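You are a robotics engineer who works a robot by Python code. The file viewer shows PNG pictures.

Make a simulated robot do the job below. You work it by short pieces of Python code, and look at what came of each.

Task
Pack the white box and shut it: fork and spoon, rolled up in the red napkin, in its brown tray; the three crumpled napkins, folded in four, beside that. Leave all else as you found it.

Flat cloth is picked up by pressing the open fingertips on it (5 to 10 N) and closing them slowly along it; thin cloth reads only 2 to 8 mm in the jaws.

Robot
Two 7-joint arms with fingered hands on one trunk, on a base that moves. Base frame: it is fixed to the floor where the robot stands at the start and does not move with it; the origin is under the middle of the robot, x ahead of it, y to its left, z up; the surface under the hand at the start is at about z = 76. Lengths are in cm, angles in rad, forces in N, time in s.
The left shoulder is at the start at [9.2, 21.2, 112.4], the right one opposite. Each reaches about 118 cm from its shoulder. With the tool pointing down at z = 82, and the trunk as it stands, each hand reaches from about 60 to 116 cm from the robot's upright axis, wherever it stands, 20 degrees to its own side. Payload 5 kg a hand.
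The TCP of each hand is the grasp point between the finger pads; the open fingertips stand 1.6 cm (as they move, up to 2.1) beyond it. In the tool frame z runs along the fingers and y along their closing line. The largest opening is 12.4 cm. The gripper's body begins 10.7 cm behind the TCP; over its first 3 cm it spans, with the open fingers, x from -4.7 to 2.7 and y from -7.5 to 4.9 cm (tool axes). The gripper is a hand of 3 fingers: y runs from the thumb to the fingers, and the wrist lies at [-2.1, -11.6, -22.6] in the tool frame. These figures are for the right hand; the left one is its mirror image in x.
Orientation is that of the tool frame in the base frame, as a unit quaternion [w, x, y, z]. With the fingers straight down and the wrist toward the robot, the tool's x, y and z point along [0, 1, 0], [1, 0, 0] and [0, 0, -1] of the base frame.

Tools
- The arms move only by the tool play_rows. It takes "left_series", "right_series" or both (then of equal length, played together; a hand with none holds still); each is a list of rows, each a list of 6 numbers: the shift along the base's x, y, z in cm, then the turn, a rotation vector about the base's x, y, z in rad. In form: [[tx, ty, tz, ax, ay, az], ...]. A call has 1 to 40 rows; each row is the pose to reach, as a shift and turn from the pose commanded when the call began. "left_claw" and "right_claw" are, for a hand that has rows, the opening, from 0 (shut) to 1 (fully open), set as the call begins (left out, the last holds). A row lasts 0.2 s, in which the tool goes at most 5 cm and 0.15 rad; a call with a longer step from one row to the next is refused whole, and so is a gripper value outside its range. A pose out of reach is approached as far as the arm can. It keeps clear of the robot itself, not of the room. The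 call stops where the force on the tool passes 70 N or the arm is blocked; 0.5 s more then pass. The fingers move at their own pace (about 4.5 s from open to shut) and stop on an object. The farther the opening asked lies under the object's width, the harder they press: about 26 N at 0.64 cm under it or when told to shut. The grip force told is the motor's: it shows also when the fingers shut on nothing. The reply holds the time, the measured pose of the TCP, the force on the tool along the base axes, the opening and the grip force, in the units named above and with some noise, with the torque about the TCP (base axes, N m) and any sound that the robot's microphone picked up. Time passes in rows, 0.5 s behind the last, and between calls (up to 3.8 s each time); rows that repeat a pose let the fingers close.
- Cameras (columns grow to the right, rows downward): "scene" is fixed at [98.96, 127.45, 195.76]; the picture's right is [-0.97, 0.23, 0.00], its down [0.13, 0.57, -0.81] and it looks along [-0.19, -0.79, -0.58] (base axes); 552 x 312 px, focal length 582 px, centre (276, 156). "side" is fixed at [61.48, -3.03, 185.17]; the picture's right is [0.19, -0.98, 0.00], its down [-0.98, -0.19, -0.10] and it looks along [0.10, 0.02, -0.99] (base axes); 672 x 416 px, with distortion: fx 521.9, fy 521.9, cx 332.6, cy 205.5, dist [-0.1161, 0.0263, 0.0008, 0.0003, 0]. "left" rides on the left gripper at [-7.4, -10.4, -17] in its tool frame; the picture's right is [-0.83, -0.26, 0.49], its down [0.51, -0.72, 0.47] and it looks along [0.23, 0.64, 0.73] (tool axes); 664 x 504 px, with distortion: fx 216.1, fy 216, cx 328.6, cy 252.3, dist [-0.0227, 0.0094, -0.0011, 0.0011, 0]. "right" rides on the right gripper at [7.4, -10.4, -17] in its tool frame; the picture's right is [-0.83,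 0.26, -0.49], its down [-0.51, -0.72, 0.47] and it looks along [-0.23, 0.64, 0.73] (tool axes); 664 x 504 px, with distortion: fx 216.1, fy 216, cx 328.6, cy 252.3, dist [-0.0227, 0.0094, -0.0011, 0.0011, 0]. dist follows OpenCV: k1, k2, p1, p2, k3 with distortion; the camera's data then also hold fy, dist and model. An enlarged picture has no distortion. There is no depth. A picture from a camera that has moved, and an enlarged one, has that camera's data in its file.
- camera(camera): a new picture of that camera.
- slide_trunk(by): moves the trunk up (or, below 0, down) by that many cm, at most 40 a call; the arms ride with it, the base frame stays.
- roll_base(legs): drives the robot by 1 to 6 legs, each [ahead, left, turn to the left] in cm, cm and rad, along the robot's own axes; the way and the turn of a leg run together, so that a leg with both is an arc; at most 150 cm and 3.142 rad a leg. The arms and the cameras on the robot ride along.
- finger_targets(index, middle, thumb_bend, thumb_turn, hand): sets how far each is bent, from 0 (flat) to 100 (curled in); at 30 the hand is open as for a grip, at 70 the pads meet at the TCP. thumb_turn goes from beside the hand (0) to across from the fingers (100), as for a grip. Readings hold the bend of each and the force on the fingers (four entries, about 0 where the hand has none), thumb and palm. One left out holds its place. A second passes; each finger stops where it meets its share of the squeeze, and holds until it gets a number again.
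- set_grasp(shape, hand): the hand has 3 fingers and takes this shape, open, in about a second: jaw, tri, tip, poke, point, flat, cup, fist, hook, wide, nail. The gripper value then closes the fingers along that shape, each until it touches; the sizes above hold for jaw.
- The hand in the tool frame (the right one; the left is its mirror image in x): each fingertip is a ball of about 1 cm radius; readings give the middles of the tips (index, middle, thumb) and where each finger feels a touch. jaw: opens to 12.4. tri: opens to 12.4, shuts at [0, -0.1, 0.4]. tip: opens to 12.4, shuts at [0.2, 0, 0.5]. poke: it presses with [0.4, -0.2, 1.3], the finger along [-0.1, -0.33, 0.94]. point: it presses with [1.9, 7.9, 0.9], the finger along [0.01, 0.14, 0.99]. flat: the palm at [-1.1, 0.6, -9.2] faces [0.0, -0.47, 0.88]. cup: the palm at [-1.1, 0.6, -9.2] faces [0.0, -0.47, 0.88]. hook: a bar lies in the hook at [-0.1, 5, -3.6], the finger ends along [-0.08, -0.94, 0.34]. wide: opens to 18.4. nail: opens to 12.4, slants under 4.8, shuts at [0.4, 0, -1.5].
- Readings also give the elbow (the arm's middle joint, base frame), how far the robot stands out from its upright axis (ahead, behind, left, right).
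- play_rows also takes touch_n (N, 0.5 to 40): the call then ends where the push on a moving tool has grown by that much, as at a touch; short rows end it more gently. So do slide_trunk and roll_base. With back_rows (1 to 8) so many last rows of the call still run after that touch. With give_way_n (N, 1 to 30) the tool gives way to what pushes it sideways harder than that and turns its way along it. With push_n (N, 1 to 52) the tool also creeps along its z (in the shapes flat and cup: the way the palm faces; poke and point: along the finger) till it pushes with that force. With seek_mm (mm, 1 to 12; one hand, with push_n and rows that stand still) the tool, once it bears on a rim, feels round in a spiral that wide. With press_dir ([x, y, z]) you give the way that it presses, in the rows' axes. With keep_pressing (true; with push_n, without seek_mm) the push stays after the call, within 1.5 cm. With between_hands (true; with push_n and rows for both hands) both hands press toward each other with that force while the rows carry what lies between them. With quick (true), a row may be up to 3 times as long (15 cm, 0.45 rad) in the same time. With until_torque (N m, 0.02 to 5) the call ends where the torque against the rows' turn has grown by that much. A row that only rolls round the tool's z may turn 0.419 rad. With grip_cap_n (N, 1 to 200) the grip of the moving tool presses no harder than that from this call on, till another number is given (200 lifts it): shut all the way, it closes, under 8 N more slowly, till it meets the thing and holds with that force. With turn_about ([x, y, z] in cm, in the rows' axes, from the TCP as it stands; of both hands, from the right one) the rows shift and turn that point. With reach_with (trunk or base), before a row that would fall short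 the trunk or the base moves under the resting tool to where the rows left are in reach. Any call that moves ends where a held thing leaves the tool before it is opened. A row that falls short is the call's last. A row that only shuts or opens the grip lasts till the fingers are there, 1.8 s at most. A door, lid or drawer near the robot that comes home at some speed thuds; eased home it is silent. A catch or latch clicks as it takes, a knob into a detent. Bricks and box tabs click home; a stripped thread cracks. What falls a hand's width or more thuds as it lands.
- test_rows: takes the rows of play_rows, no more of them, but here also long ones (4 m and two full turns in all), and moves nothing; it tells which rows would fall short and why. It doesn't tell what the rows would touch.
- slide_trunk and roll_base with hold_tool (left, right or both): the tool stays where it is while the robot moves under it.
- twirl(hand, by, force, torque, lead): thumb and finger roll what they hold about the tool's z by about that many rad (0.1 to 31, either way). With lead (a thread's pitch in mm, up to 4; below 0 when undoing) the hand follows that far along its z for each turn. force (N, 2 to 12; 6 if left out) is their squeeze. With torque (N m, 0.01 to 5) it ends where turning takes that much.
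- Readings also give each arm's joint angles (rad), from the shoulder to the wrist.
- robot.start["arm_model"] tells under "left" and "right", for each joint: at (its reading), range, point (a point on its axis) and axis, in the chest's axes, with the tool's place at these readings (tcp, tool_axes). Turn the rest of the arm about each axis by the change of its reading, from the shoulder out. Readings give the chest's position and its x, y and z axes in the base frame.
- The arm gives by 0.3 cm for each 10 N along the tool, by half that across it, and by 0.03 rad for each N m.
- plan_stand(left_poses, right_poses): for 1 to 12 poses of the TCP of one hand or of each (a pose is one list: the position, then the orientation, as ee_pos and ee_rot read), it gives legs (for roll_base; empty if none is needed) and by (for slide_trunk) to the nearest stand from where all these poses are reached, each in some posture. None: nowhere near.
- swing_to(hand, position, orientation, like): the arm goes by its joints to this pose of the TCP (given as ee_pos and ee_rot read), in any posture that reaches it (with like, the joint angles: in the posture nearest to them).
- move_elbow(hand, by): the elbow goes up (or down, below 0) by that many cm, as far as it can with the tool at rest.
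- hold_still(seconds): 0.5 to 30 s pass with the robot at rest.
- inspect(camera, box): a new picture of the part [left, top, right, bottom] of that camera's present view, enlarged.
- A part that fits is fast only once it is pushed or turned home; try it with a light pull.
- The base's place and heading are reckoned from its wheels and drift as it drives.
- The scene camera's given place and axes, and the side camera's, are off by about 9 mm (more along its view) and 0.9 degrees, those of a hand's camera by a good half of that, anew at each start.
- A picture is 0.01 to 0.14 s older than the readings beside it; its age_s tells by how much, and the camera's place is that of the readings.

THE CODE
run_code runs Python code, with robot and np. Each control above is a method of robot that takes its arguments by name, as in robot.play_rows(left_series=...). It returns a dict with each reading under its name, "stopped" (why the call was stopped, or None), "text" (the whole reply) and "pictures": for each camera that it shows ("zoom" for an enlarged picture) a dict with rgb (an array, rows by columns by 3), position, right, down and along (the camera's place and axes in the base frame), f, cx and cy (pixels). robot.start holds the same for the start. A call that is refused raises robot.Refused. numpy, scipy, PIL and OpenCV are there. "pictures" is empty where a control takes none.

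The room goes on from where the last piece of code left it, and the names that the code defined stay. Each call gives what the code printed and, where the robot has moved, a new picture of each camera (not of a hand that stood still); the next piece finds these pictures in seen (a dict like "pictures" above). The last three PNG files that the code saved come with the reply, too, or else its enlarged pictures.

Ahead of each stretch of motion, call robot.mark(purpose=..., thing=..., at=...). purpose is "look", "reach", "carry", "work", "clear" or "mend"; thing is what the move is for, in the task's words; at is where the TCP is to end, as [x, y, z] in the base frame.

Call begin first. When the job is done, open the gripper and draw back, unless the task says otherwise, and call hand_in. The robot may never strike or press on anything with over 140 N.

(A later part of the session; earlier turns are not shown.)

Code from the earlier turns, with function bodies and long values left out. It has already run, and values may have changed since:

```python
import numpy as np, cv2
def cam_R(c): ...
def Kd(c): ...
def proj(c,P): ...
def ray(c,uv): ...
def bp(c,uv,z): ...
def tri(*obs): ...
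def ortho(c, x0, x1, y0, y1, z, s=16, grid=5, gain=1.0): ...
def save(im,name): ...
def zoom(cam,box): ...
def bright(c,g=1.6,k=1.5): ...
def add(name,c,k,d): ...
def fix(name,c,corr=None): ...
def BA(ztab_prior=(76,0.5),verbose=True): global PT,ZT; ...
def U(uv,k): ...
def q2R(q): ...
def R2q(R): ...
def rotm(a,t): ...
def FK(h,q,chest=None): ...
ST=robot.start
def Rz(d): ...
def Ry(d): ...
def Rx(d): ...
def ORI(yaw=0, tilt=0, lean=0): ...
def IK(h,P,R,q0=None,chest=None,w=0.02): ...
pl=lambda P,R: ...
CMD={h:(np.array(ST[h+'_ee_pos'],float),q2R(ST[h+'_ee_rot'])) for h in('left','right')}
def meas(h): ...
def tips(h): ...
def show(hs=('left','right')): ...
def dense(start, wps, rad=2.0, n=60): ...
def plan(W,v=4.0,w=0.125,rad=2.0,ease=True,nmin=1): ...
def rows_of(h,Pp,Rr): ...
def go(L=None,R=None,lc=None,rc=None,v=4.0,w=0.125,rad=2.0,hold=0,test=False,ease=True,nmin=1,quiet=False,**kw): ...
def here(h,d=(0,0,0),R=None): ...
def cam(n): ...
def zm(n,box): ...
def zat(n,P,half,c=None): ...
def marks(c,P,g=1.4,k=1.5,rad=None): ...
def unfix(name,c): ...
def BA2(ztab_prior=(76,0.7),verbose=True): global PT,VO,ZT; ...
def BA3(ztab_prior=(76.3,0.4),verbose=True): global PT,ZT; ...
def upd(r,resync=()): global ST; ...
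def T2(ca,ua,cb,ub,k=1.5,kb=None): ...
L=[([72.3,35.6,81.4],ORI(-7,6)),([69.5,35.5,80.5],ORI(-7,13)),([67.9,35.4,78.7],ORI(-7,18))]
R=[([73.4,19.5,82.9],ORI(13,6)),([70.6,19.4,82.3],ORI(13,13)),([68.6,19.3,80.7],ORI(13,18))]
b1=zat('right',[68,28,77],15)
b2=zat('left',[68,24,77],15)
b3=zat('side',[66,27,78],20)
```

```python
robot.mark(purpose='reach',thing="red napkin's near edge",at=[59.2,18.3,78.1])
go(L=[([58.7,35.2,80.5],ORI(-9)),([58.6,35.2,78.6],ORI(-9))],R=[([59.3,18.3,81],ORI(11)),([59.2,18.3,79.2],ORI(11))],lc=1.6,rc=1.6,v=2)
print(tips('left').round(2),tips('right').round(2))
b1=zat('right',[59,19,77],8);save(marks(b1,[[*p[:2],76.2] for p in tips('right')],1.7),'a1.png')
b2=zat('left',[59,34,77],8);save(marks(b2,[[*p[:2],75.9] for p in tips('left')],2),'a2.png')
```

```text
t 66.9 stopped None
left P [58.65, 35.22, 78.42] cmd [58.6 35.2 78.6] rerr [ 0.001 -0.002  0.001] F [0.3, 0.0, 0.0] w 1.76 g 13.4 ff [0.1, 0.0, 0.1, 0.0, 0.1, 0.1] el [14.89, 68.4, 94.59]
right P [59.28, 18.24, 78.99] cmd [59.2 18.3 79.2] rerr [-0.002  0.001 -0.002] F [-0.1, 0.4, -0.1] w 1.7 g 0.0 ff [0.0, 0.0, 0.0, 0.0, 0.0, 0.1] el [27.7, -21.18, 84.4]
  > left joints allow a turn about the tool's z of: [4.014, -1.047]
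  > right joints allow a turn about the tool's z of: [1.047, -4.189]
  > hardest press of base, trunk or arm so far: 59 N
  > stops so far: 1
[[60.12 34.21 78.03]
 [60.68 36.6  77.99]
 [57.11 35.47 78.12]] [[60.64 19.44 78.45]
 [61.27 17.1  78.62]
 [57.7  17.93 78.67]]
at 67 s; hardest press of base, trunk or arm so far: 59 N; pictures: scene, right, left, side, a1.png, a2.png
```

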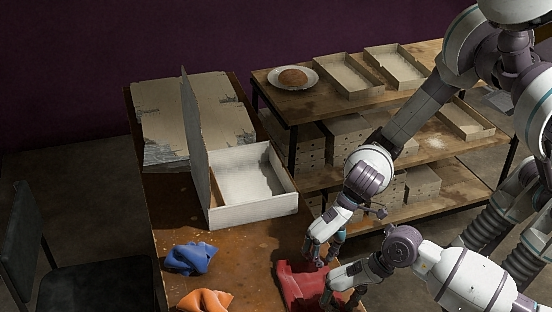

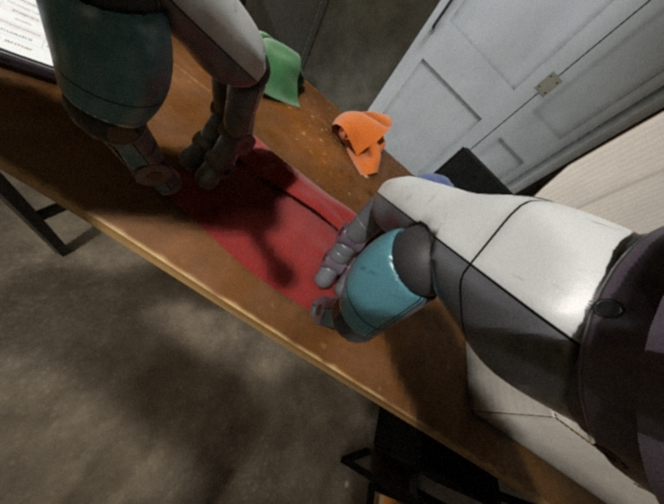

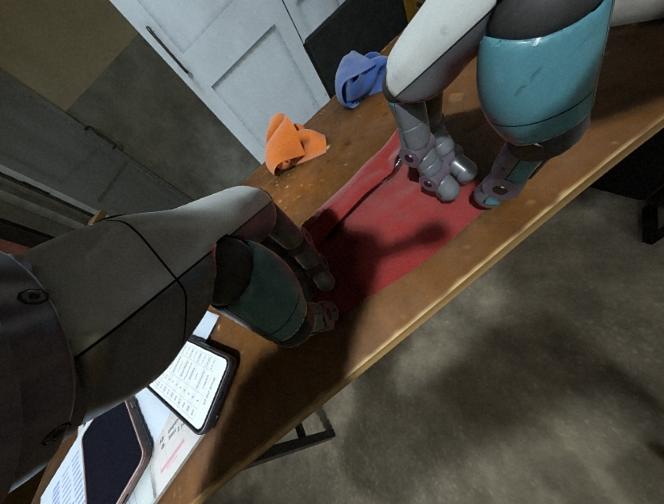

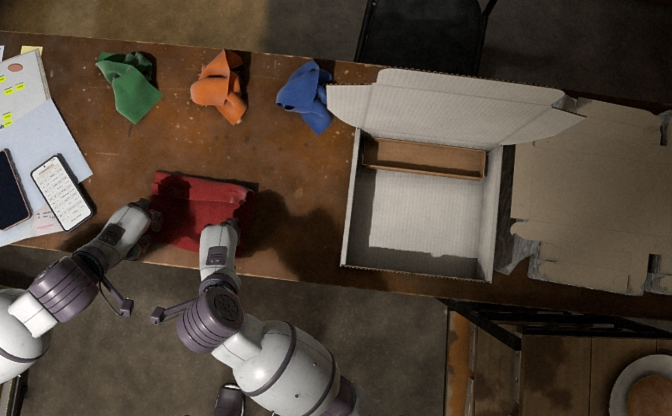

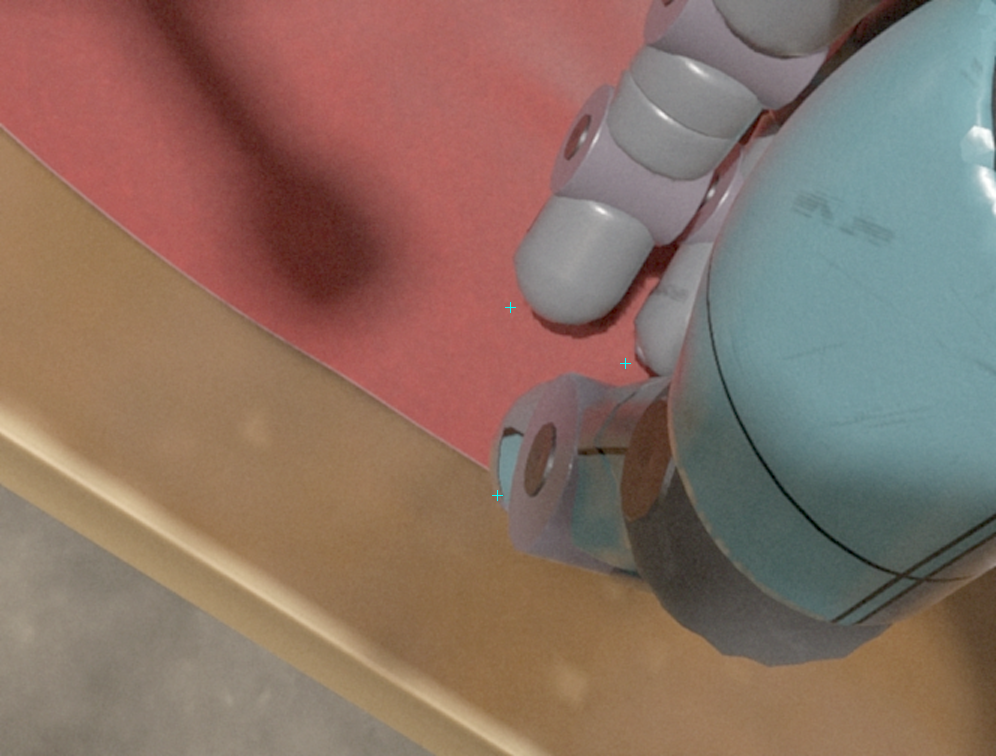

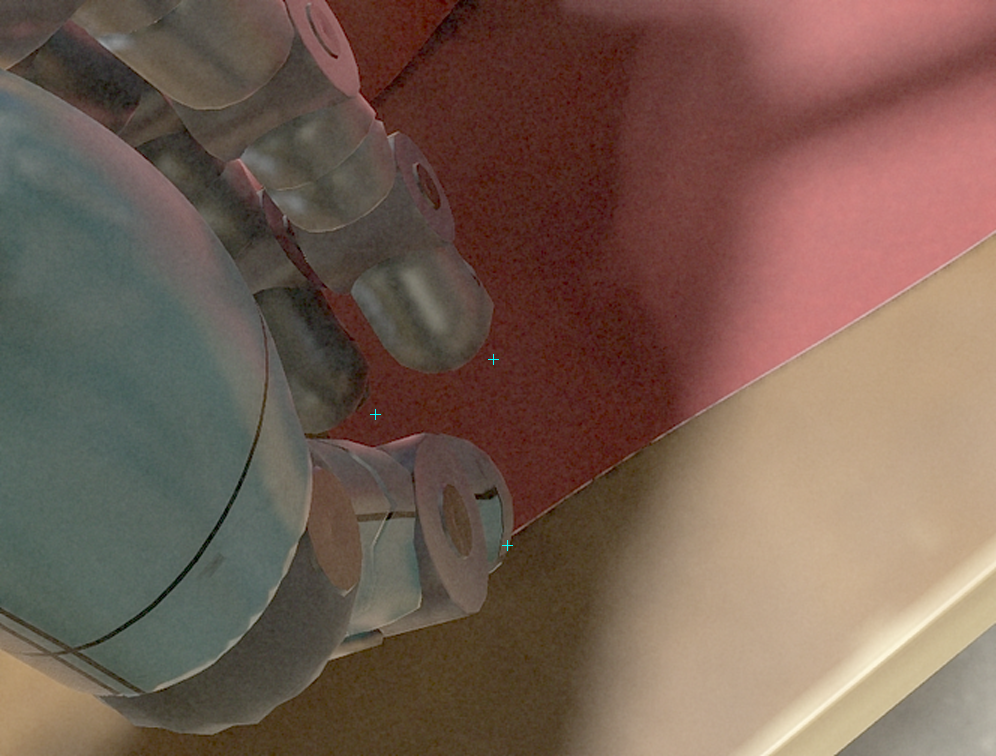

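```python
def sync():
    for h in('left','right'):
        if np.linalg.norm(ST[h+'_contact_force'])<1.5: CMD[h]=meas(h)
_go=go
def go(*a,**k):
    sync();return _go(*a,**k)
go(L=[here('left',(0,0,-0.75))],R=[here('right',(0.1,0,-0.65))],push_n=6,hold=3)
go(L=[here('left')],R=[here('right')],push_n=6,lc=0,rc=0,hold=3,grip_cap_n=15)
robot.mark(purpose='work',thing='roll the red napkin round fork and spoon',at=[74,18.5,79])
go(L=[here('left',(0.6,0,3.2))],R=[here('right',(0.6,0,3.2))],v=1.2)
b1=zat('right',[63,27,78],15);save(bright(b1,1.7),'a1.png')
b2=zat('left',[63,25,78],15);save(bright(b2,1.7),'a2.png')
b3=zat('side',[66,27,78],20);save(ortho(b3,52,78,12,43,77,s=28,grid=2,gain=1.5),'a3.png')
```

```text
t 68.0 stopped None
left P [58.54, 35.21, 77.36] cmd [58.54 35.2  77.16] rerr [0.002 0.001 0.   ] F [-0.1, 0.4, 6.6] w 1.66 g 0.0 ff [0.0, 0.0, 0.0, 0.1, 6.5, 0.0] el [14.5, 68.19, 94.29]
right P [59.29, 18.32, 77.91] cmd [59.27 18.32 77.71] rerr [ 0.003 -0.005  0.   ] F [1.2, 0.2, 6.8] w 1.66 g 0.0 ff [1.8, 0.1, 0.0, 0.1, 0.4, 0.0] el [27.1, -21.3, 84.2]
  > left joints allow a turn about the tool's z of: [4.014, -1.047]
  > right joints allow a turn about the tool's z of: [1.047, -4.189]
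  > hardest press of base, trunk or arm so far: 59 N
  > stops so far: 1
t 70.4 stopped None
left P [58.48, 35.12, 77.41] cmd [58.48 35.15 77.24] rerr [-0.  0. -0.] F [0.3, -2.2, 5.6] w 0.0 g 15.5 ff [0.0, 0.0, 0.0, 0.1, 0.2, 0.0] el [14.5, 68.19, 94.29]
right P [59.16, 18.37, 77.94] cmd [59.18 18.35 77.77] rerr [ 0. -0.  0.] F [-1.6, 1.2, 5.7] w 0.0 g 15.5 ff [0.0, 0.0, 0.0, 0.1, 0.0, 0.0] el [27.2, -21.21, 84.11]
  > left joints allow a turn about the tool's z of: [4.014, -1.047]
  > right joints allow a turn about the tool's z of: [1.047, -4.189]
  > hardest press of base, trunk or arm so far: 59 N
  > stops so far: 1
t 71.7 stopped None
left P [59.17, 35.24, 80.3] cmd [59.08 35.15 80.44] rerr [ 0.001 -0.002 -0.   ] F [0.4, 0.2, -0.3] w 0.0 g 3.2 ff [0.0, 0.0, 0.0, 0.0, 0.2, 0.0] el [15.8, 68.39, 94.89]
right P [59.87, 18.24, 80.83] cmd [59.78 18.35 80.97] rerr [ 0. -0.  0.] F [0.1, 0.4, -0.3] w 0.0 g 3.0 ff [0.1, 0.0, 0.1, 0.1, 0.0, 0.0] el [28.61, -20.6, 84.7]
  > left joints allow a turn about the tool's z of: [4.014, -1.047]
  > right joints allow a turn about the tool's z of: [0.873, -4.189]
  > hardest press of base, trunk or arm so far: 59 N
  > stops so far: 1
at 73 s; hardest press of base, trunk or arm so far: 59 N; pictures: scene, right, left, side, a1.png, a2.png, a3.png
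```

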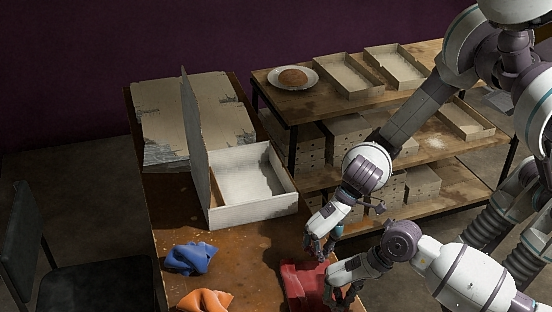

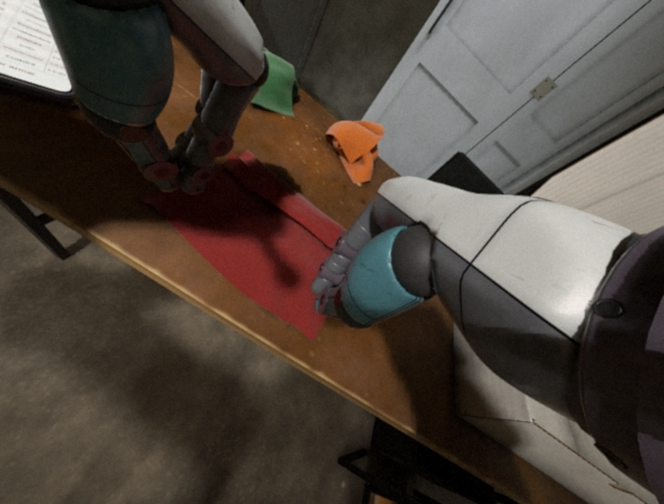

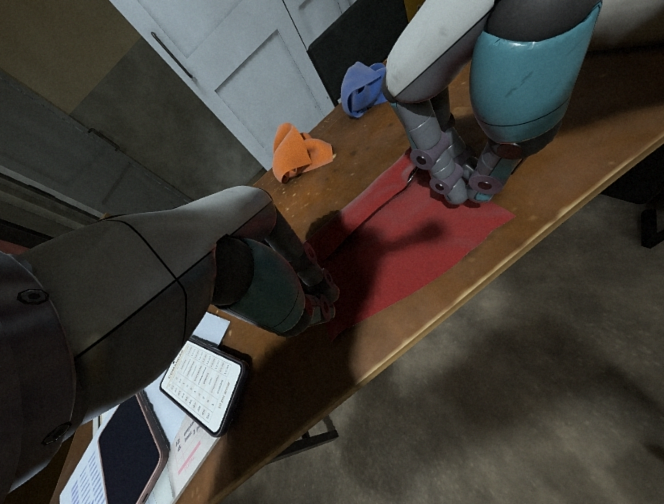

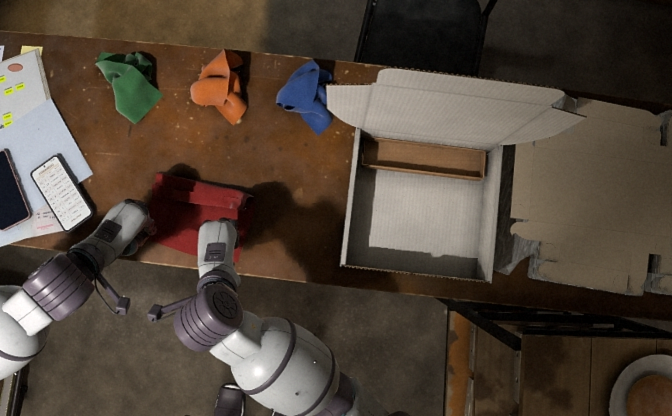

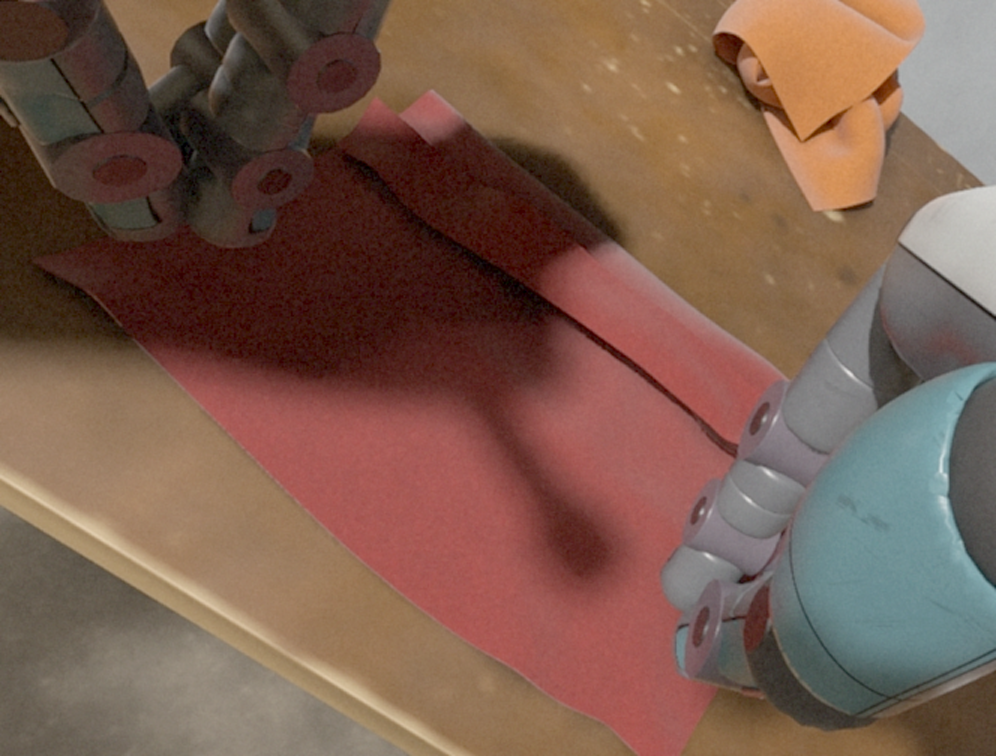

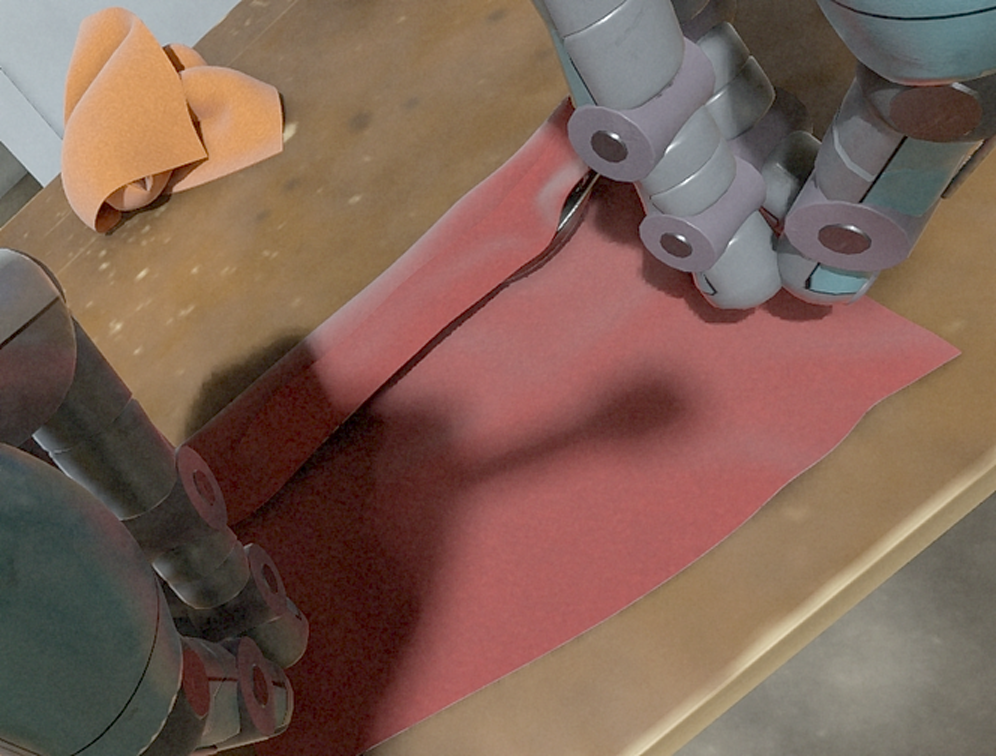

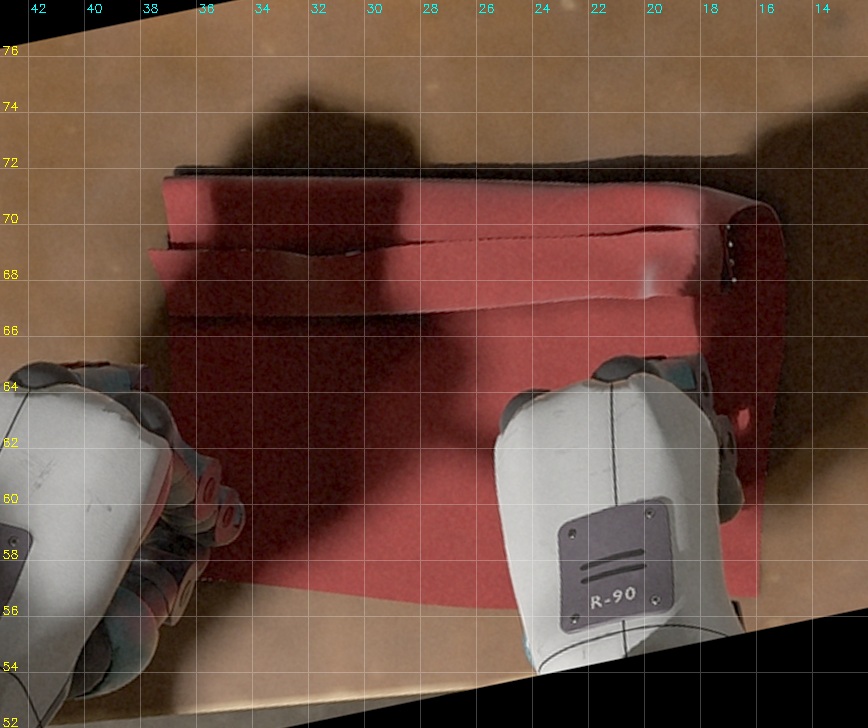

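```python
def _try(L,R):
    go(L=L,R=R,test=True)
_try([([58,35,83],ORI(-50)),([57.4,34.1,79],ORI(-95.6)),([57.3,32.4,77.5],None),([62,33,85],Ry(10)@ORI(-92,8)),([74,33,79],Ry(38)@ORI(-90,10))],
     [([58.5,18,83],ORI(50)),([57.8,18.8,79.5],ORI(91)),([57.8,20.4,78],None),([62,20,85],Ry(10)@ORI(91,8)),([74,20,79],Ry(38)@ORI(90,10))])
for h,P,R in(('left',[57.4,34,77.5],ORI(-95.6)),('right',[57.8,18.8,78],ORI(91)),('left',[74,33,79],Ry(38)@ORI(-90,10)),('right',[74,20,79],Ry(38)@ORI(90,10))):
    q,e,el=IK(h,np.array(P),R);print(h,q.round(2),round(e,2),el.round(0))
```

```text
20 rows: every row is in reach
left fingertips at the last pose, as now bent (base frame): [[73.0, 32.6, 79.2], [75.0, 32.4, 77.7], [73.8, 33.9, 78.4]]
right fingertips at the last pose, as now bent (base frame): [[73.1, 20.8, 79.3], [75.0, 20.7, 77.8], [73.8, 19.3, 78.5]]
left [ 0.97  0.94 -0.77  1.85  1.58 -1.26 -1.09] 0.0 [ 24.  70. 101.]
right [ 1.07  0.45 -0.92  1.84  1.14 -1.3  -0.59] 0.0 [ 34. -28.  91.]
left [ 1.39  0.41 -0.74  0.7   1.74 -1.85 -1.1 ] 0.0 [ 45.  50. 102.]
right [ 1.38  0.08 -0.74  0.72  1.62 -1.63 -0.88] 0.0 [ 47. -11. 100.]
at 75 s; hardest press of base, trunk or arm so far: 59 N; pictures: scene, side
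```

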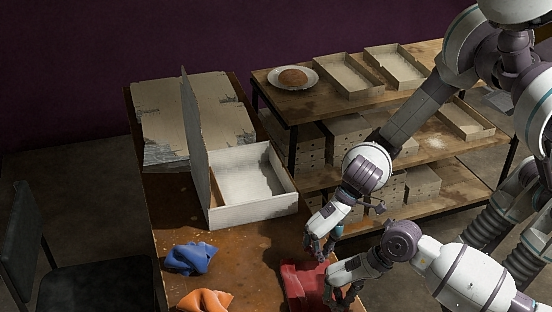

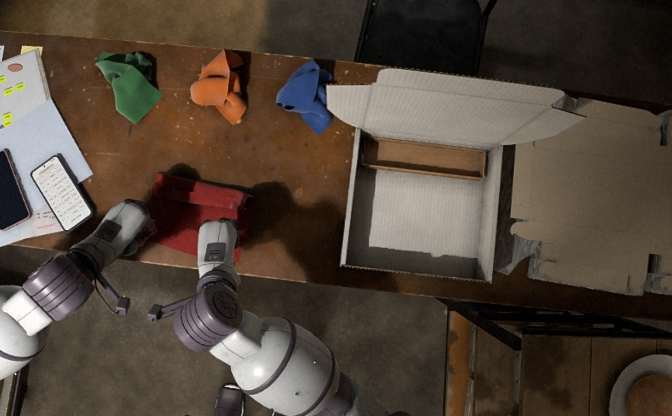

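```python
robot.mark(purpose='mend',thing="red napkin's near edge, missed pinch",at=[57.8,18.8,78])
upd(robot.set_grasp(shape='tip',hand='left'));upd(robot.set_grasp(shape='tip',hand='right'))
go(L=[([58,35,81],ORI(-55)),([57.4,34.1,78.8],ORI(-95.6))],R=[([58.5,18.3,81.5],ORI(52)),([57.8,18.8,79.4],ORI(91))],lc=2.9,rc=2.9,w=0.11)
print(ST['left_fingertips'],ST['right_fingertips']);print(tips('left').round(2),tips('right').round(2))
b1=zat('right',[58,19,77],8);save(marks(b1,[[*p[:2],76.3] for p in tips('right')[[0,2]]],1.7),'a1.png')
b2=zat('left',[58,34,77],8);save(marks(b2,[[*p[:2],75.9] for p in tips('left')[[0,2]]],2),'a2.png')
```

```text
t 81.1 stopped None
left P [57.41, 34.08, 78.88] cmd [57.4 34.1 78.8] rerr [-0.004  0.    -0.004] F [0.3, 0.1, -0.3] w 2.88 g 0.0 ff [0.0, 0.0, 0.1, 0.0, 0.1, 0.0] el [23.79, 69.9, 100.5]
right P [57.8, 18.82, 79.49] cmd [57.8 18.8 79.4] rerr [0.004 0.    0.001] F [0.2, 0.4, 0.1] w 2.72 g 0.0 ff [0.0, 0.0, 0.1, 0.0, 0.1, 0.1] el [35.9, -28.8, 93.21]
  > left joints allow a turn about the tool's z of: [2.618, -3.491]
  > right joints allow a turn about the tool's z of: [2.793, -2.967]
  > hardest press of base, trunk or arm so far: 59 N
  > stops so far: 1
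[[-0.25, 2.43, 0.5], [1.35, -0.4, -5.59], [0.03, -2.53, 0.41]] [[0.18, 2.36, 0.59], [-1.28, -0.36, -5.71], [-0.01, -2.56, 0.35]]
[[56.91 31.69 78.39]
 [58.79 34.36 84.47]
 [57.7  36.59 78.46]] [[57.58 21.18 78.91]
 [59.09 18.46 85.2 ]
 [57.86 16.26 79.13]]
at 81 s; hardest press of base, trunk or arm so far: 59 N; pictures: scene, right, left, side, a1.png, a2.png
```

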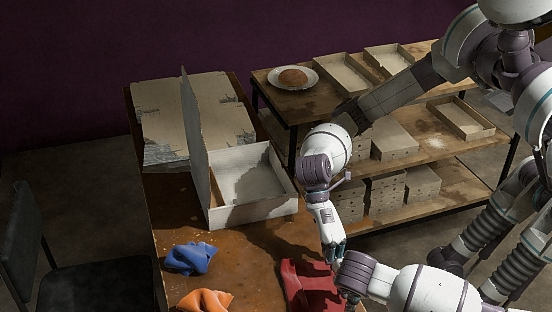

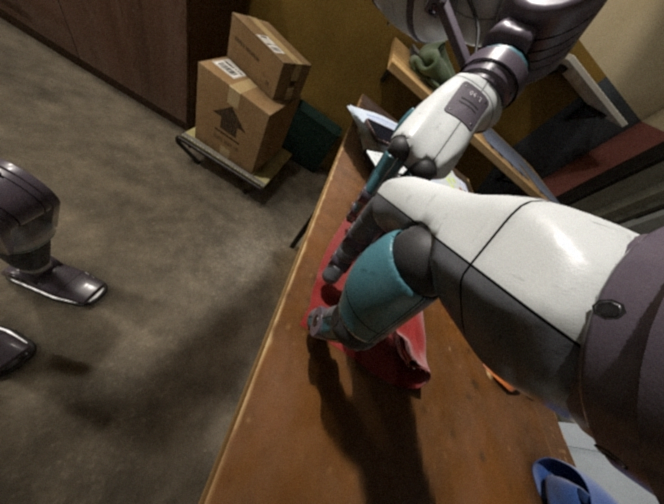

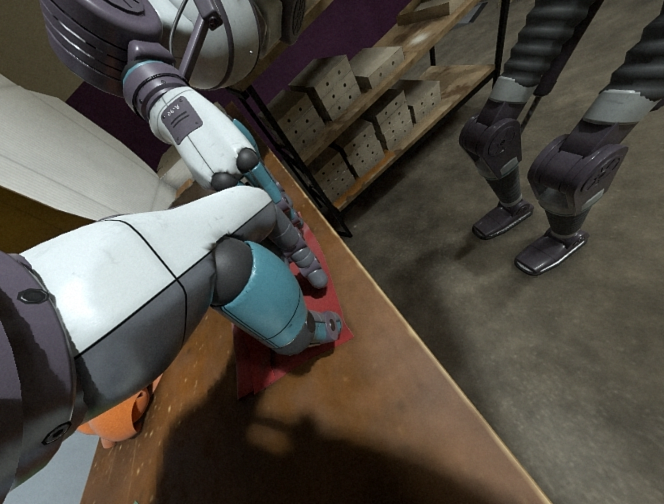

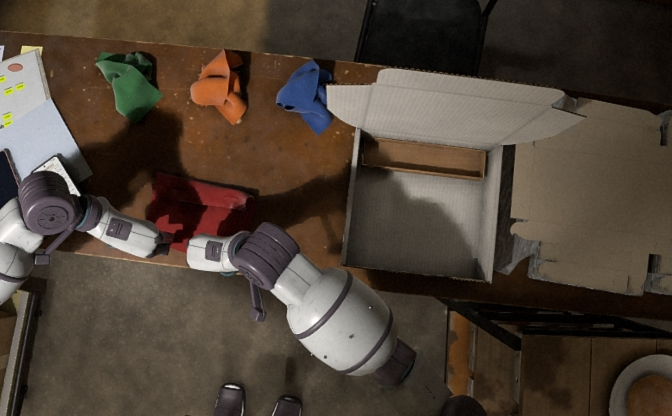

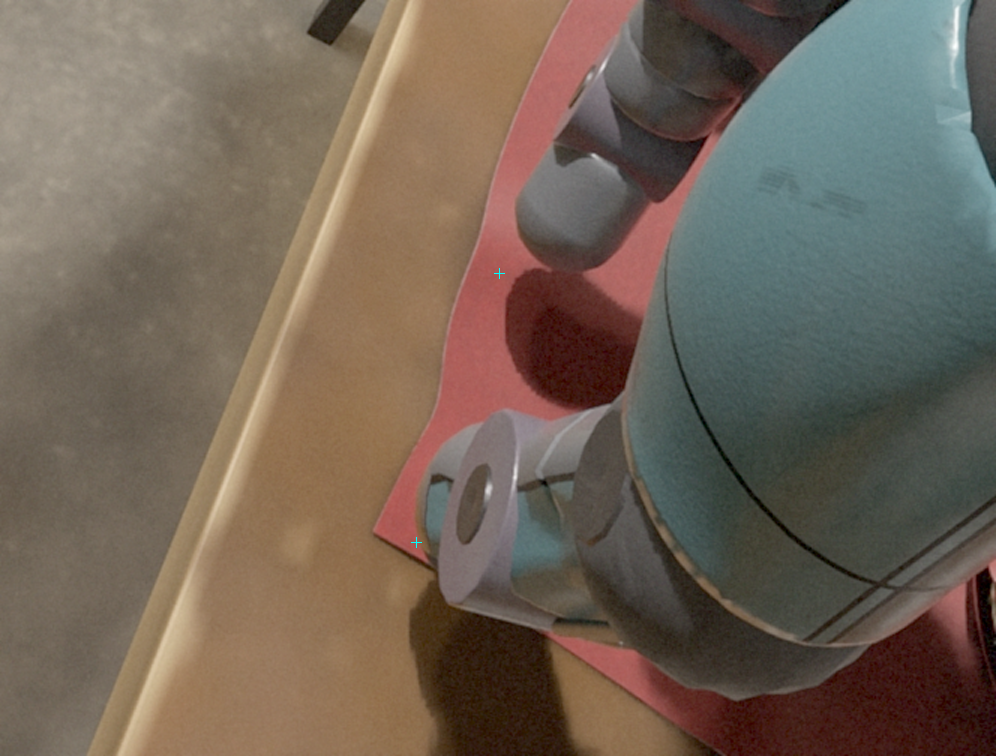

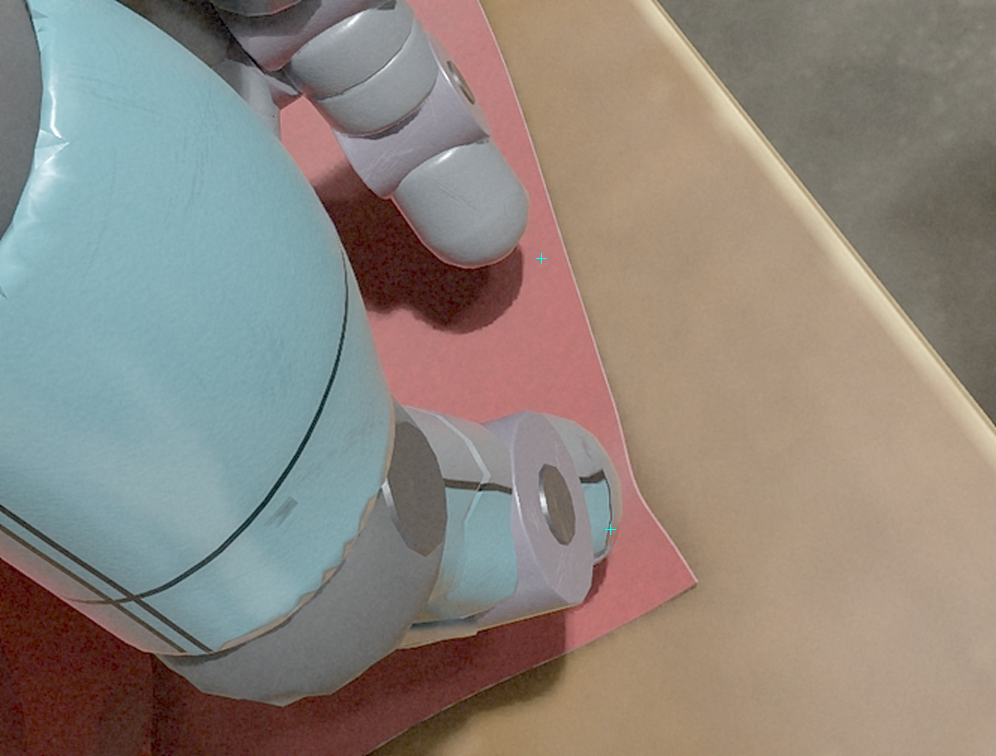

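```python
go(L=[here('left',(0.2,0.5,-1.2))],R=[here('right',(0.15,0.3,-1.2))],push_n=7,hold=3)
go(L=[here('left',(-0.1,-1.4,0))],R=[here('right',(0,1.4,0))],push_n=7,lc=0,rc=0,nmin=5,ease=False,hold=2,grip_cap_n=15)
print(ST['left_fingertips'],ST['right_fingertips'])
b1=zat('right',[58,21,77],8);save(bright(b1,1.7),'a1.png')
b2=zat('left',[58,32,77],8);save(bright(b2,1.7),'a2.png')
```

```text
t 82.4 stopped None
left P [57.49, 34.54, 77.38] cmd [57.49 34.54 77.17] rerr [0. 0. 0.] F [-0.1, 0.1, 7.1] w 3.01 g 0.1 ff [4.1, 0.0, 0.0, 0.0, 1.4, 0.1] el [23.49, 69.7, 100.1]
right P [57.95, 19.15, 78.02] cmd [57.96 19.15 77.78] rerr [ 0.    -0.002 -0.   ] F [-0.5, 0.0, 8.0] w 2.94 g 0.0 ff [1.9, 0.0, 0.0, 0.1, 1.5, 0.0] el [35.69, -28.39, 92.7]
  > left joints allow a turn about the tool's z of: [2.443, -2.618]
  > right joints allow a turn about the tool's z of: [2.793, -2.967]
  > hardest press of base, trunk or arm so far: 59 N
  > stops so far: 1
t 84.3 stopped None
left P [57.46, 33.16, 77.46] cmd [57.47 33.14 77.2 ] rerr [ 0.004 -0.002  0.   ] F [-0.5, 1.2, 8.8] w 0.0 g 11.4 ff [0.0, 0.1, 0.1, 0.0, 6.5, 0.0] el [24.01, 69.1, 99.61]
right P [57.95, 20.54, 78.08] cmd [57.95 20.56 77.86] rerr [-0.004 -0.    -0.002] F [0.2, -1.4, 7.5] w 0.0 g 14.7 ff [0.0, 0.1, 0.0, 0.1, 4.2, 0.0] el [36.2, -27.19, 92.51]
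  > left joints allow a turn about the tool's z of: [2.618, -2.618]
  > right joints allow a turn about the tool's z of: [2.793, -2.967]
  > hardest press of base, trunk or arm so far: 59 N
  > stops so far: 1
[[-0.24, 0.78, 0.59], [1.35, -0.4, -5.59], [-0.01, -1.1, 0.56]] [[0.43, 0.71, 0.58], [-1.26, -0.37, -5.79], [-0.02, -1.1, 0.46]]
at 85 s; hardest press of base, trunk or arm so far: 59 N; pictures: scene, right, left, side, a1.png, a2.png
```

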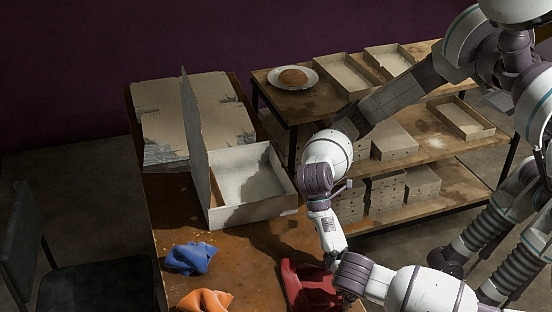

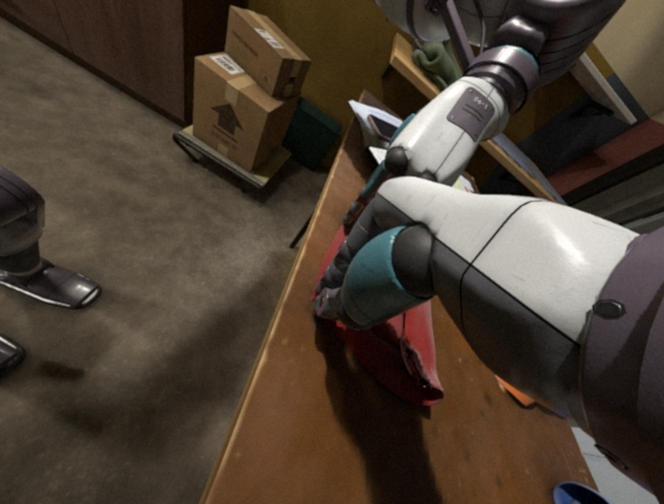

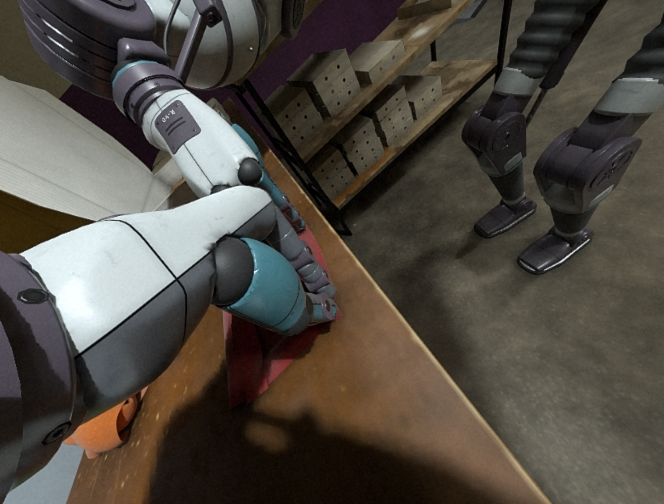

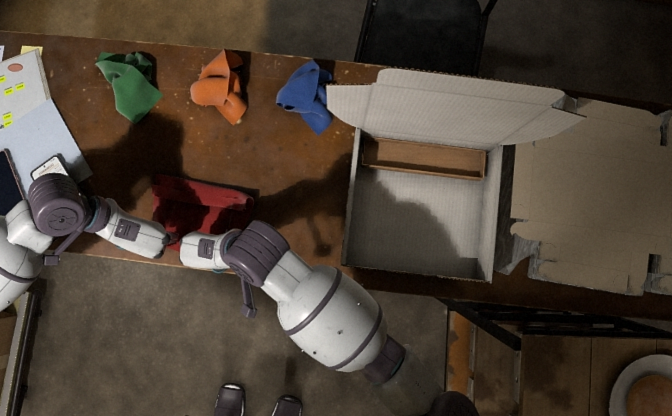

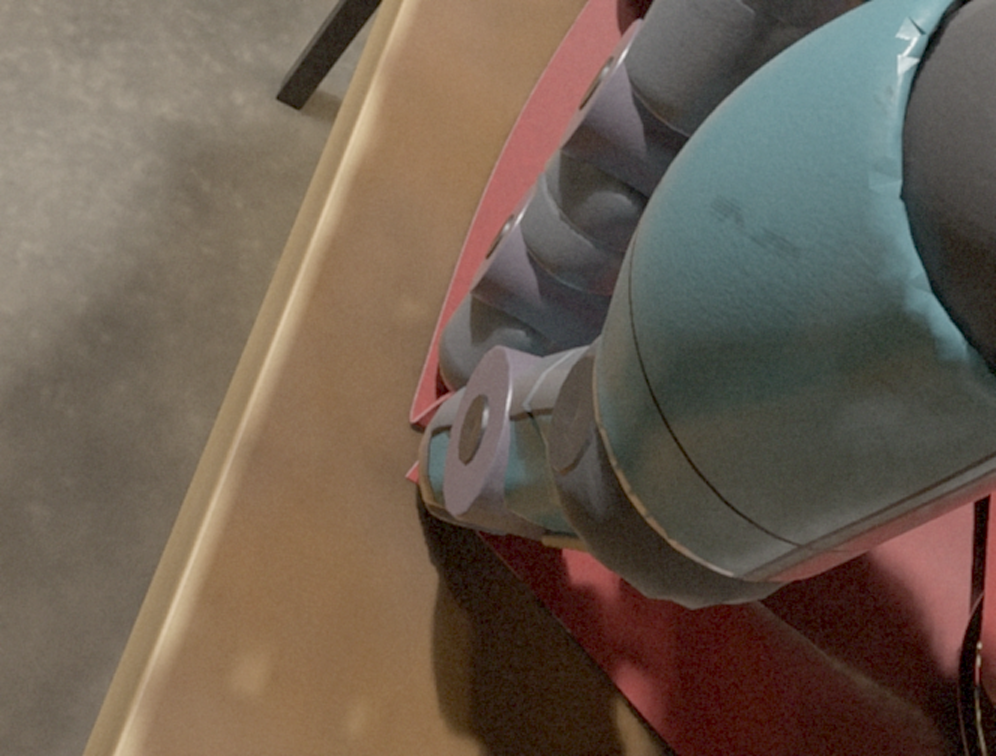

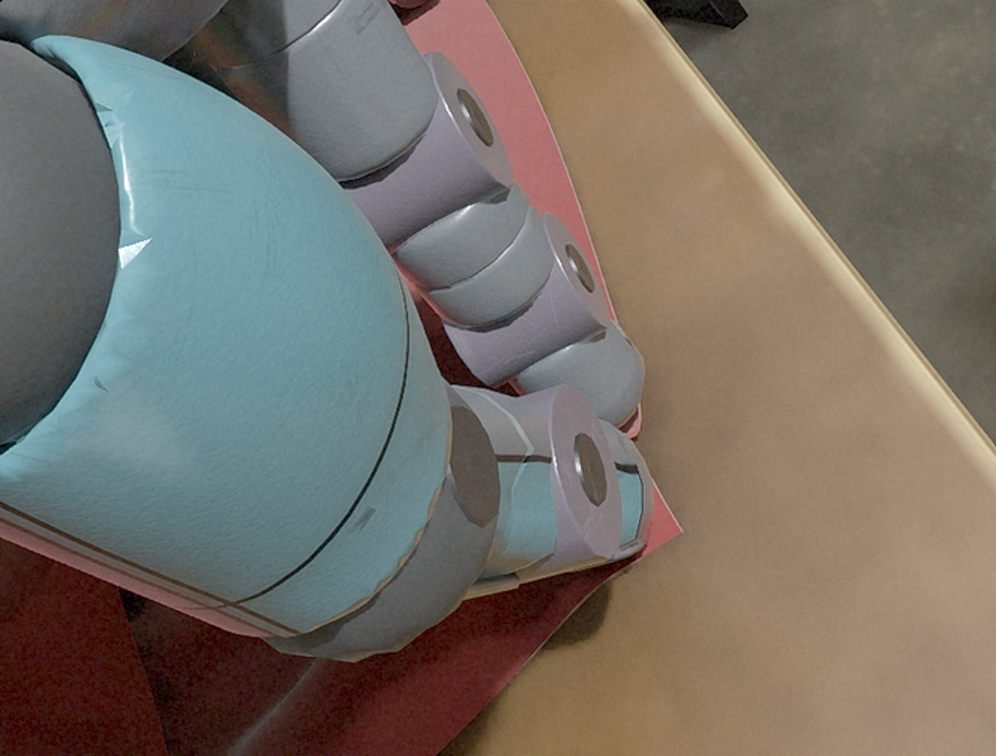

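```python
robot.mark(purpose='work',thing='roll the red napkin round fork and spoon',at=[75,20,78.3])
def arcw(y,yaw,dx,dz,pts): return [([x+dx,y,z+dz],Ry(th)@ORI(yaw,tl)) for x,z,th,tl in pts]
pts=[(59.3,82.3,5,3),(63,85.3,12,6),(68,86,20,8)]
go(L=arcw(33.6,-93,-0.4,-0.35,pts),R=arcw(20.1,91,0.2,0.2,pts),v=1.6,w=0.08)
b1=zat('right',[68,20,81],14);save(bright(b1,1.7),'a1.png')
b2=zat('left',[68,33,81],14);save(bright(b2,1.7),'a2.png')
b3=zat('side',[68,27,78],18);save(bright(b3,1.7),'a3.png')
```

```text
t 87.5 stopped None
left P [67.6, 33.59, 85.49] cmd [67.6  33.6  85.65] rerr [ 0.009  0.006 -0.001] F [0.8, -0.3, -0.4] w 0.0 g 15.1 ff [0.1, 0.0, 0.1, 0.0, 0.0, 0.0] el [35.59, 61.81, 100.7]
right P [68.21, 20.04, 86.13] cmd [68.2 20.1 86.2] rerr [-0.    -0.002  0.001] F [-0.1, 0.0, -0.2] w 0.0 g 2.8 ff [0.0, 0.1, 0.1, 0.1, 0.0, 0.1] el [43.1, -21.39, 97.07]
  > left joints allow a turn about the tool's z of: [1.92, -4.189]
  > right joints allow a turn about the tool's z of: [3.665, -2.094]
  > hardest press of base, trunk or arm so far: 59 N
  > stops so far: 1
at 88 s; hardest press of base, trunk or arm so far: 59 N; pictures: scene, right, left, side, a1.png, a2.png, a3.png
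```

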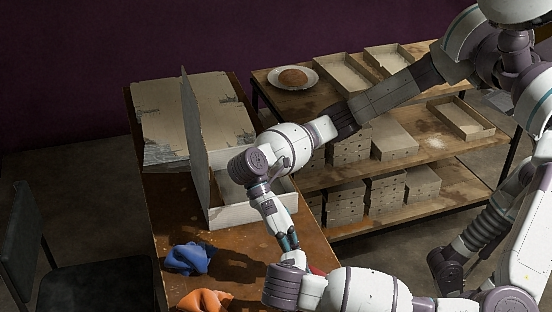

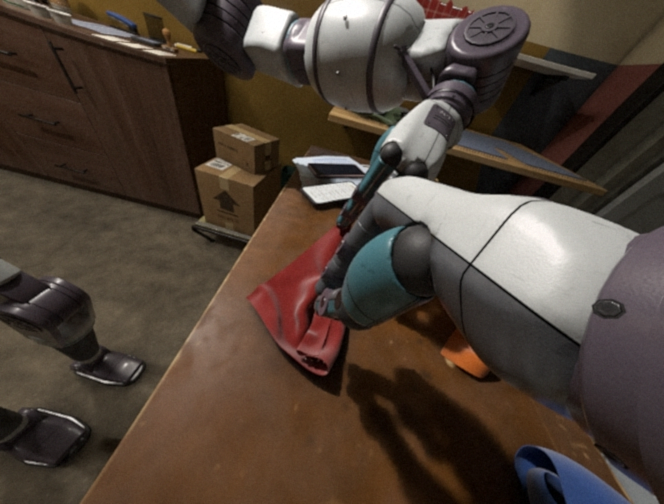

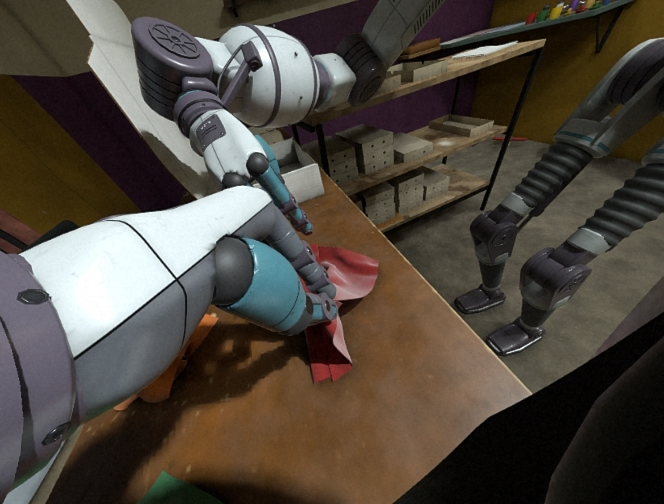

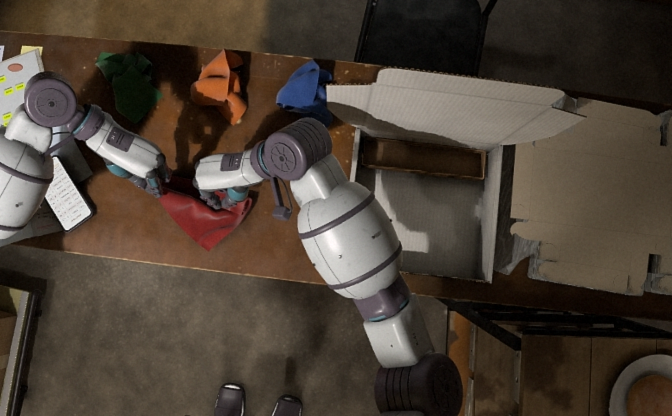

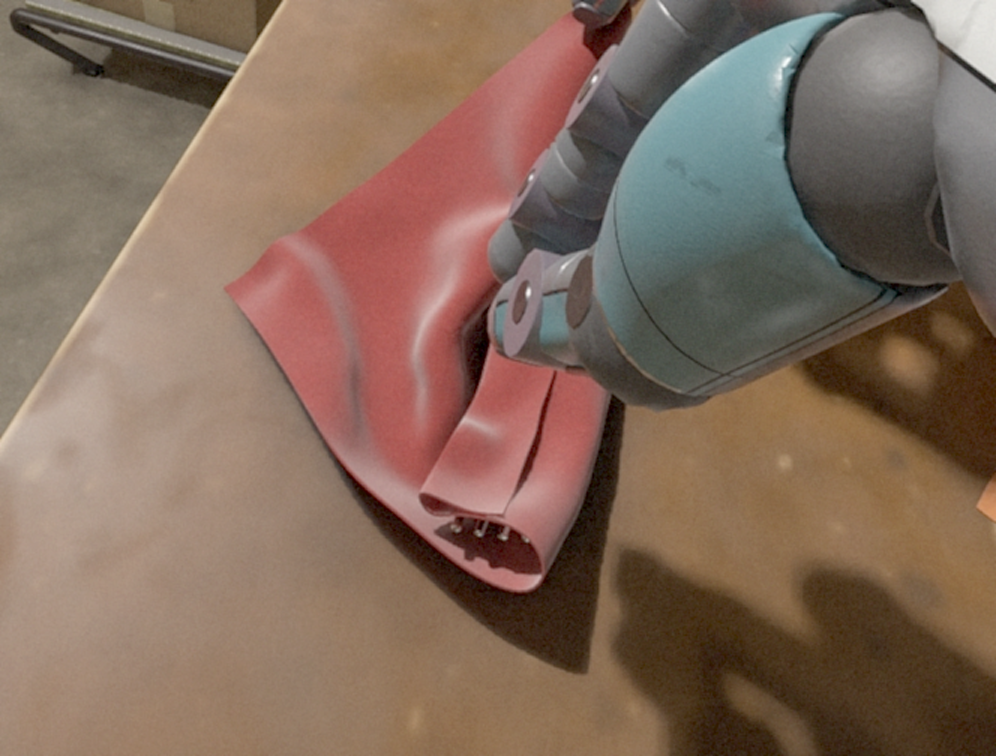

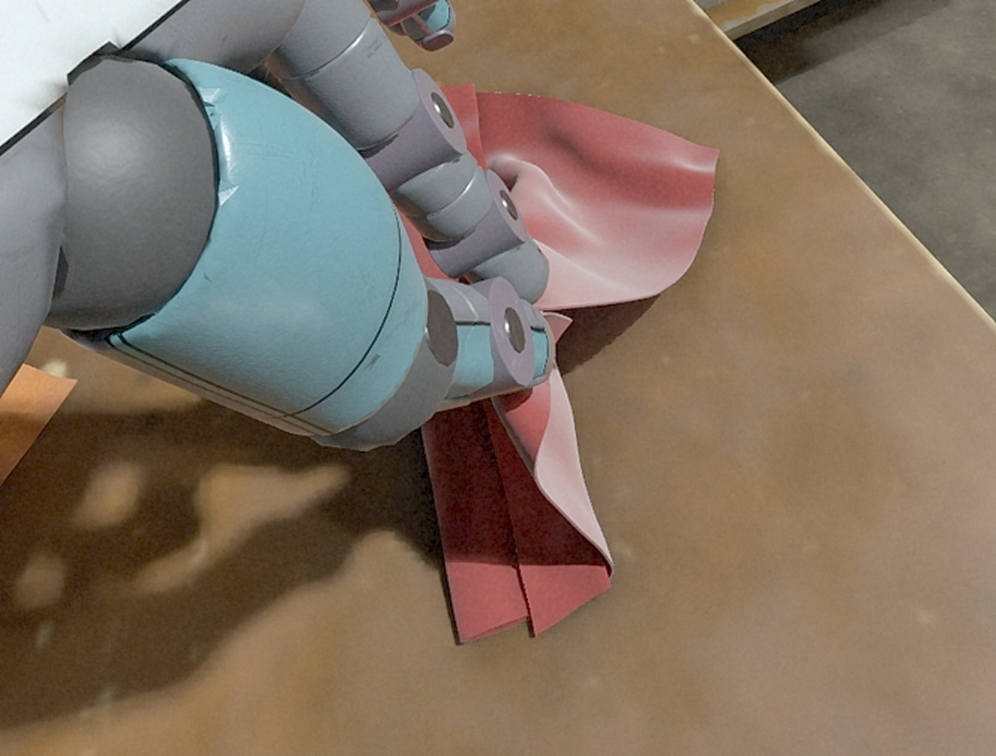

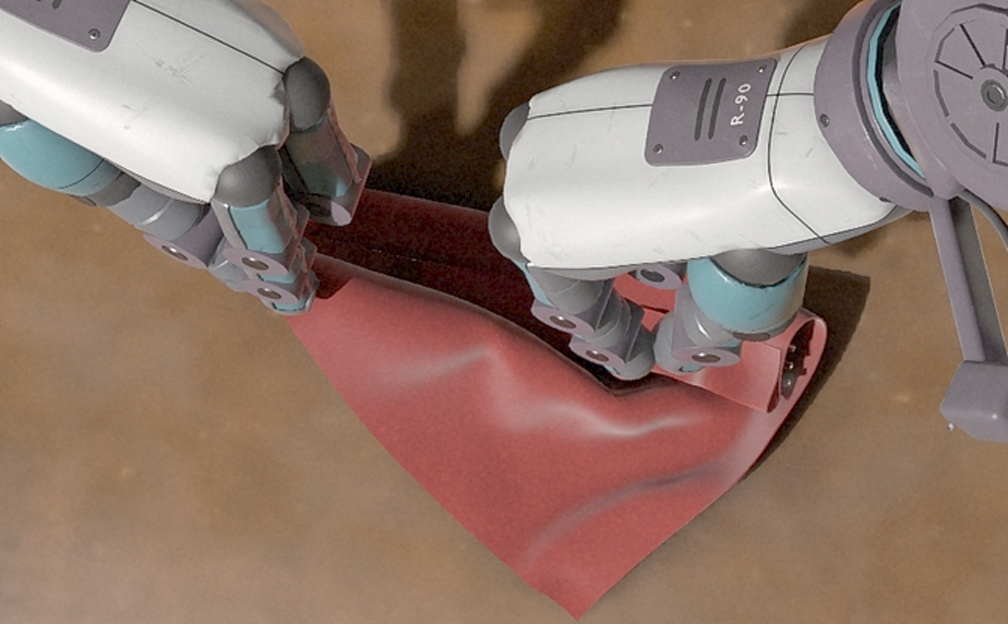

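```python
C,e=tri((b1,U((225,288),1.5)),(b2,U((719,149),1.5)),(b3,U((577,620),1.5)));print(C,e)
for nm,c,p in(('r',b1,(225,288)),('l',b2,(719,149)),('s',b3,(577,620))): print(nm,bp(c,U([p],1.5),76.25).round(2))
print('near edge',bp(b3,U([(500,558),(440,503),(380,440)],1.5),76.5).round(1),'right edge',bp(b3,U([(650,553),(740,480),(800,395)],1.5),76.4).round(1))
print('far fold',bp(b3,U([(365,190),(490,212),(815,312)],1.5),77.5).round(1))
print('tines',T2(b1,(480,532),b3,(790,365)))
save(ortho(b3,54,78,10,40,76.5,s=30,grid=2,gain=1.6),'a1.png')
```

```text
[57.59 22.91 75.88] [array([-7.2, -0.4]), array([-4.7,  2. ]), array([-2.8, -1.2])]
r [[58.07 22.79 76.25]]
l [[57.38 23.2  76.25]]
s [[57.57 22.65 76.25]]
near edge [[59.2 25.9 76.5]
 [60.8 28.5 76.5]
 [62.6 31.3 76.5]] right edge [[60.5 20.5 76.4]
 [63.8 17.9 76.4]
 [67.4 16.4 76.4]]
far fold [[71.5 33.6 77.5]
 [71.6 28.9 77.5]
 [70.4 16.3 77.5]]
tines (array([68.44, 16.45, 79.26]), [array([-5.4, -1.7]), array([ 1. , -4.1])])
at 88 s; hardest press of base, trunk or arm so far: 59 N; pictures: a1.png
```

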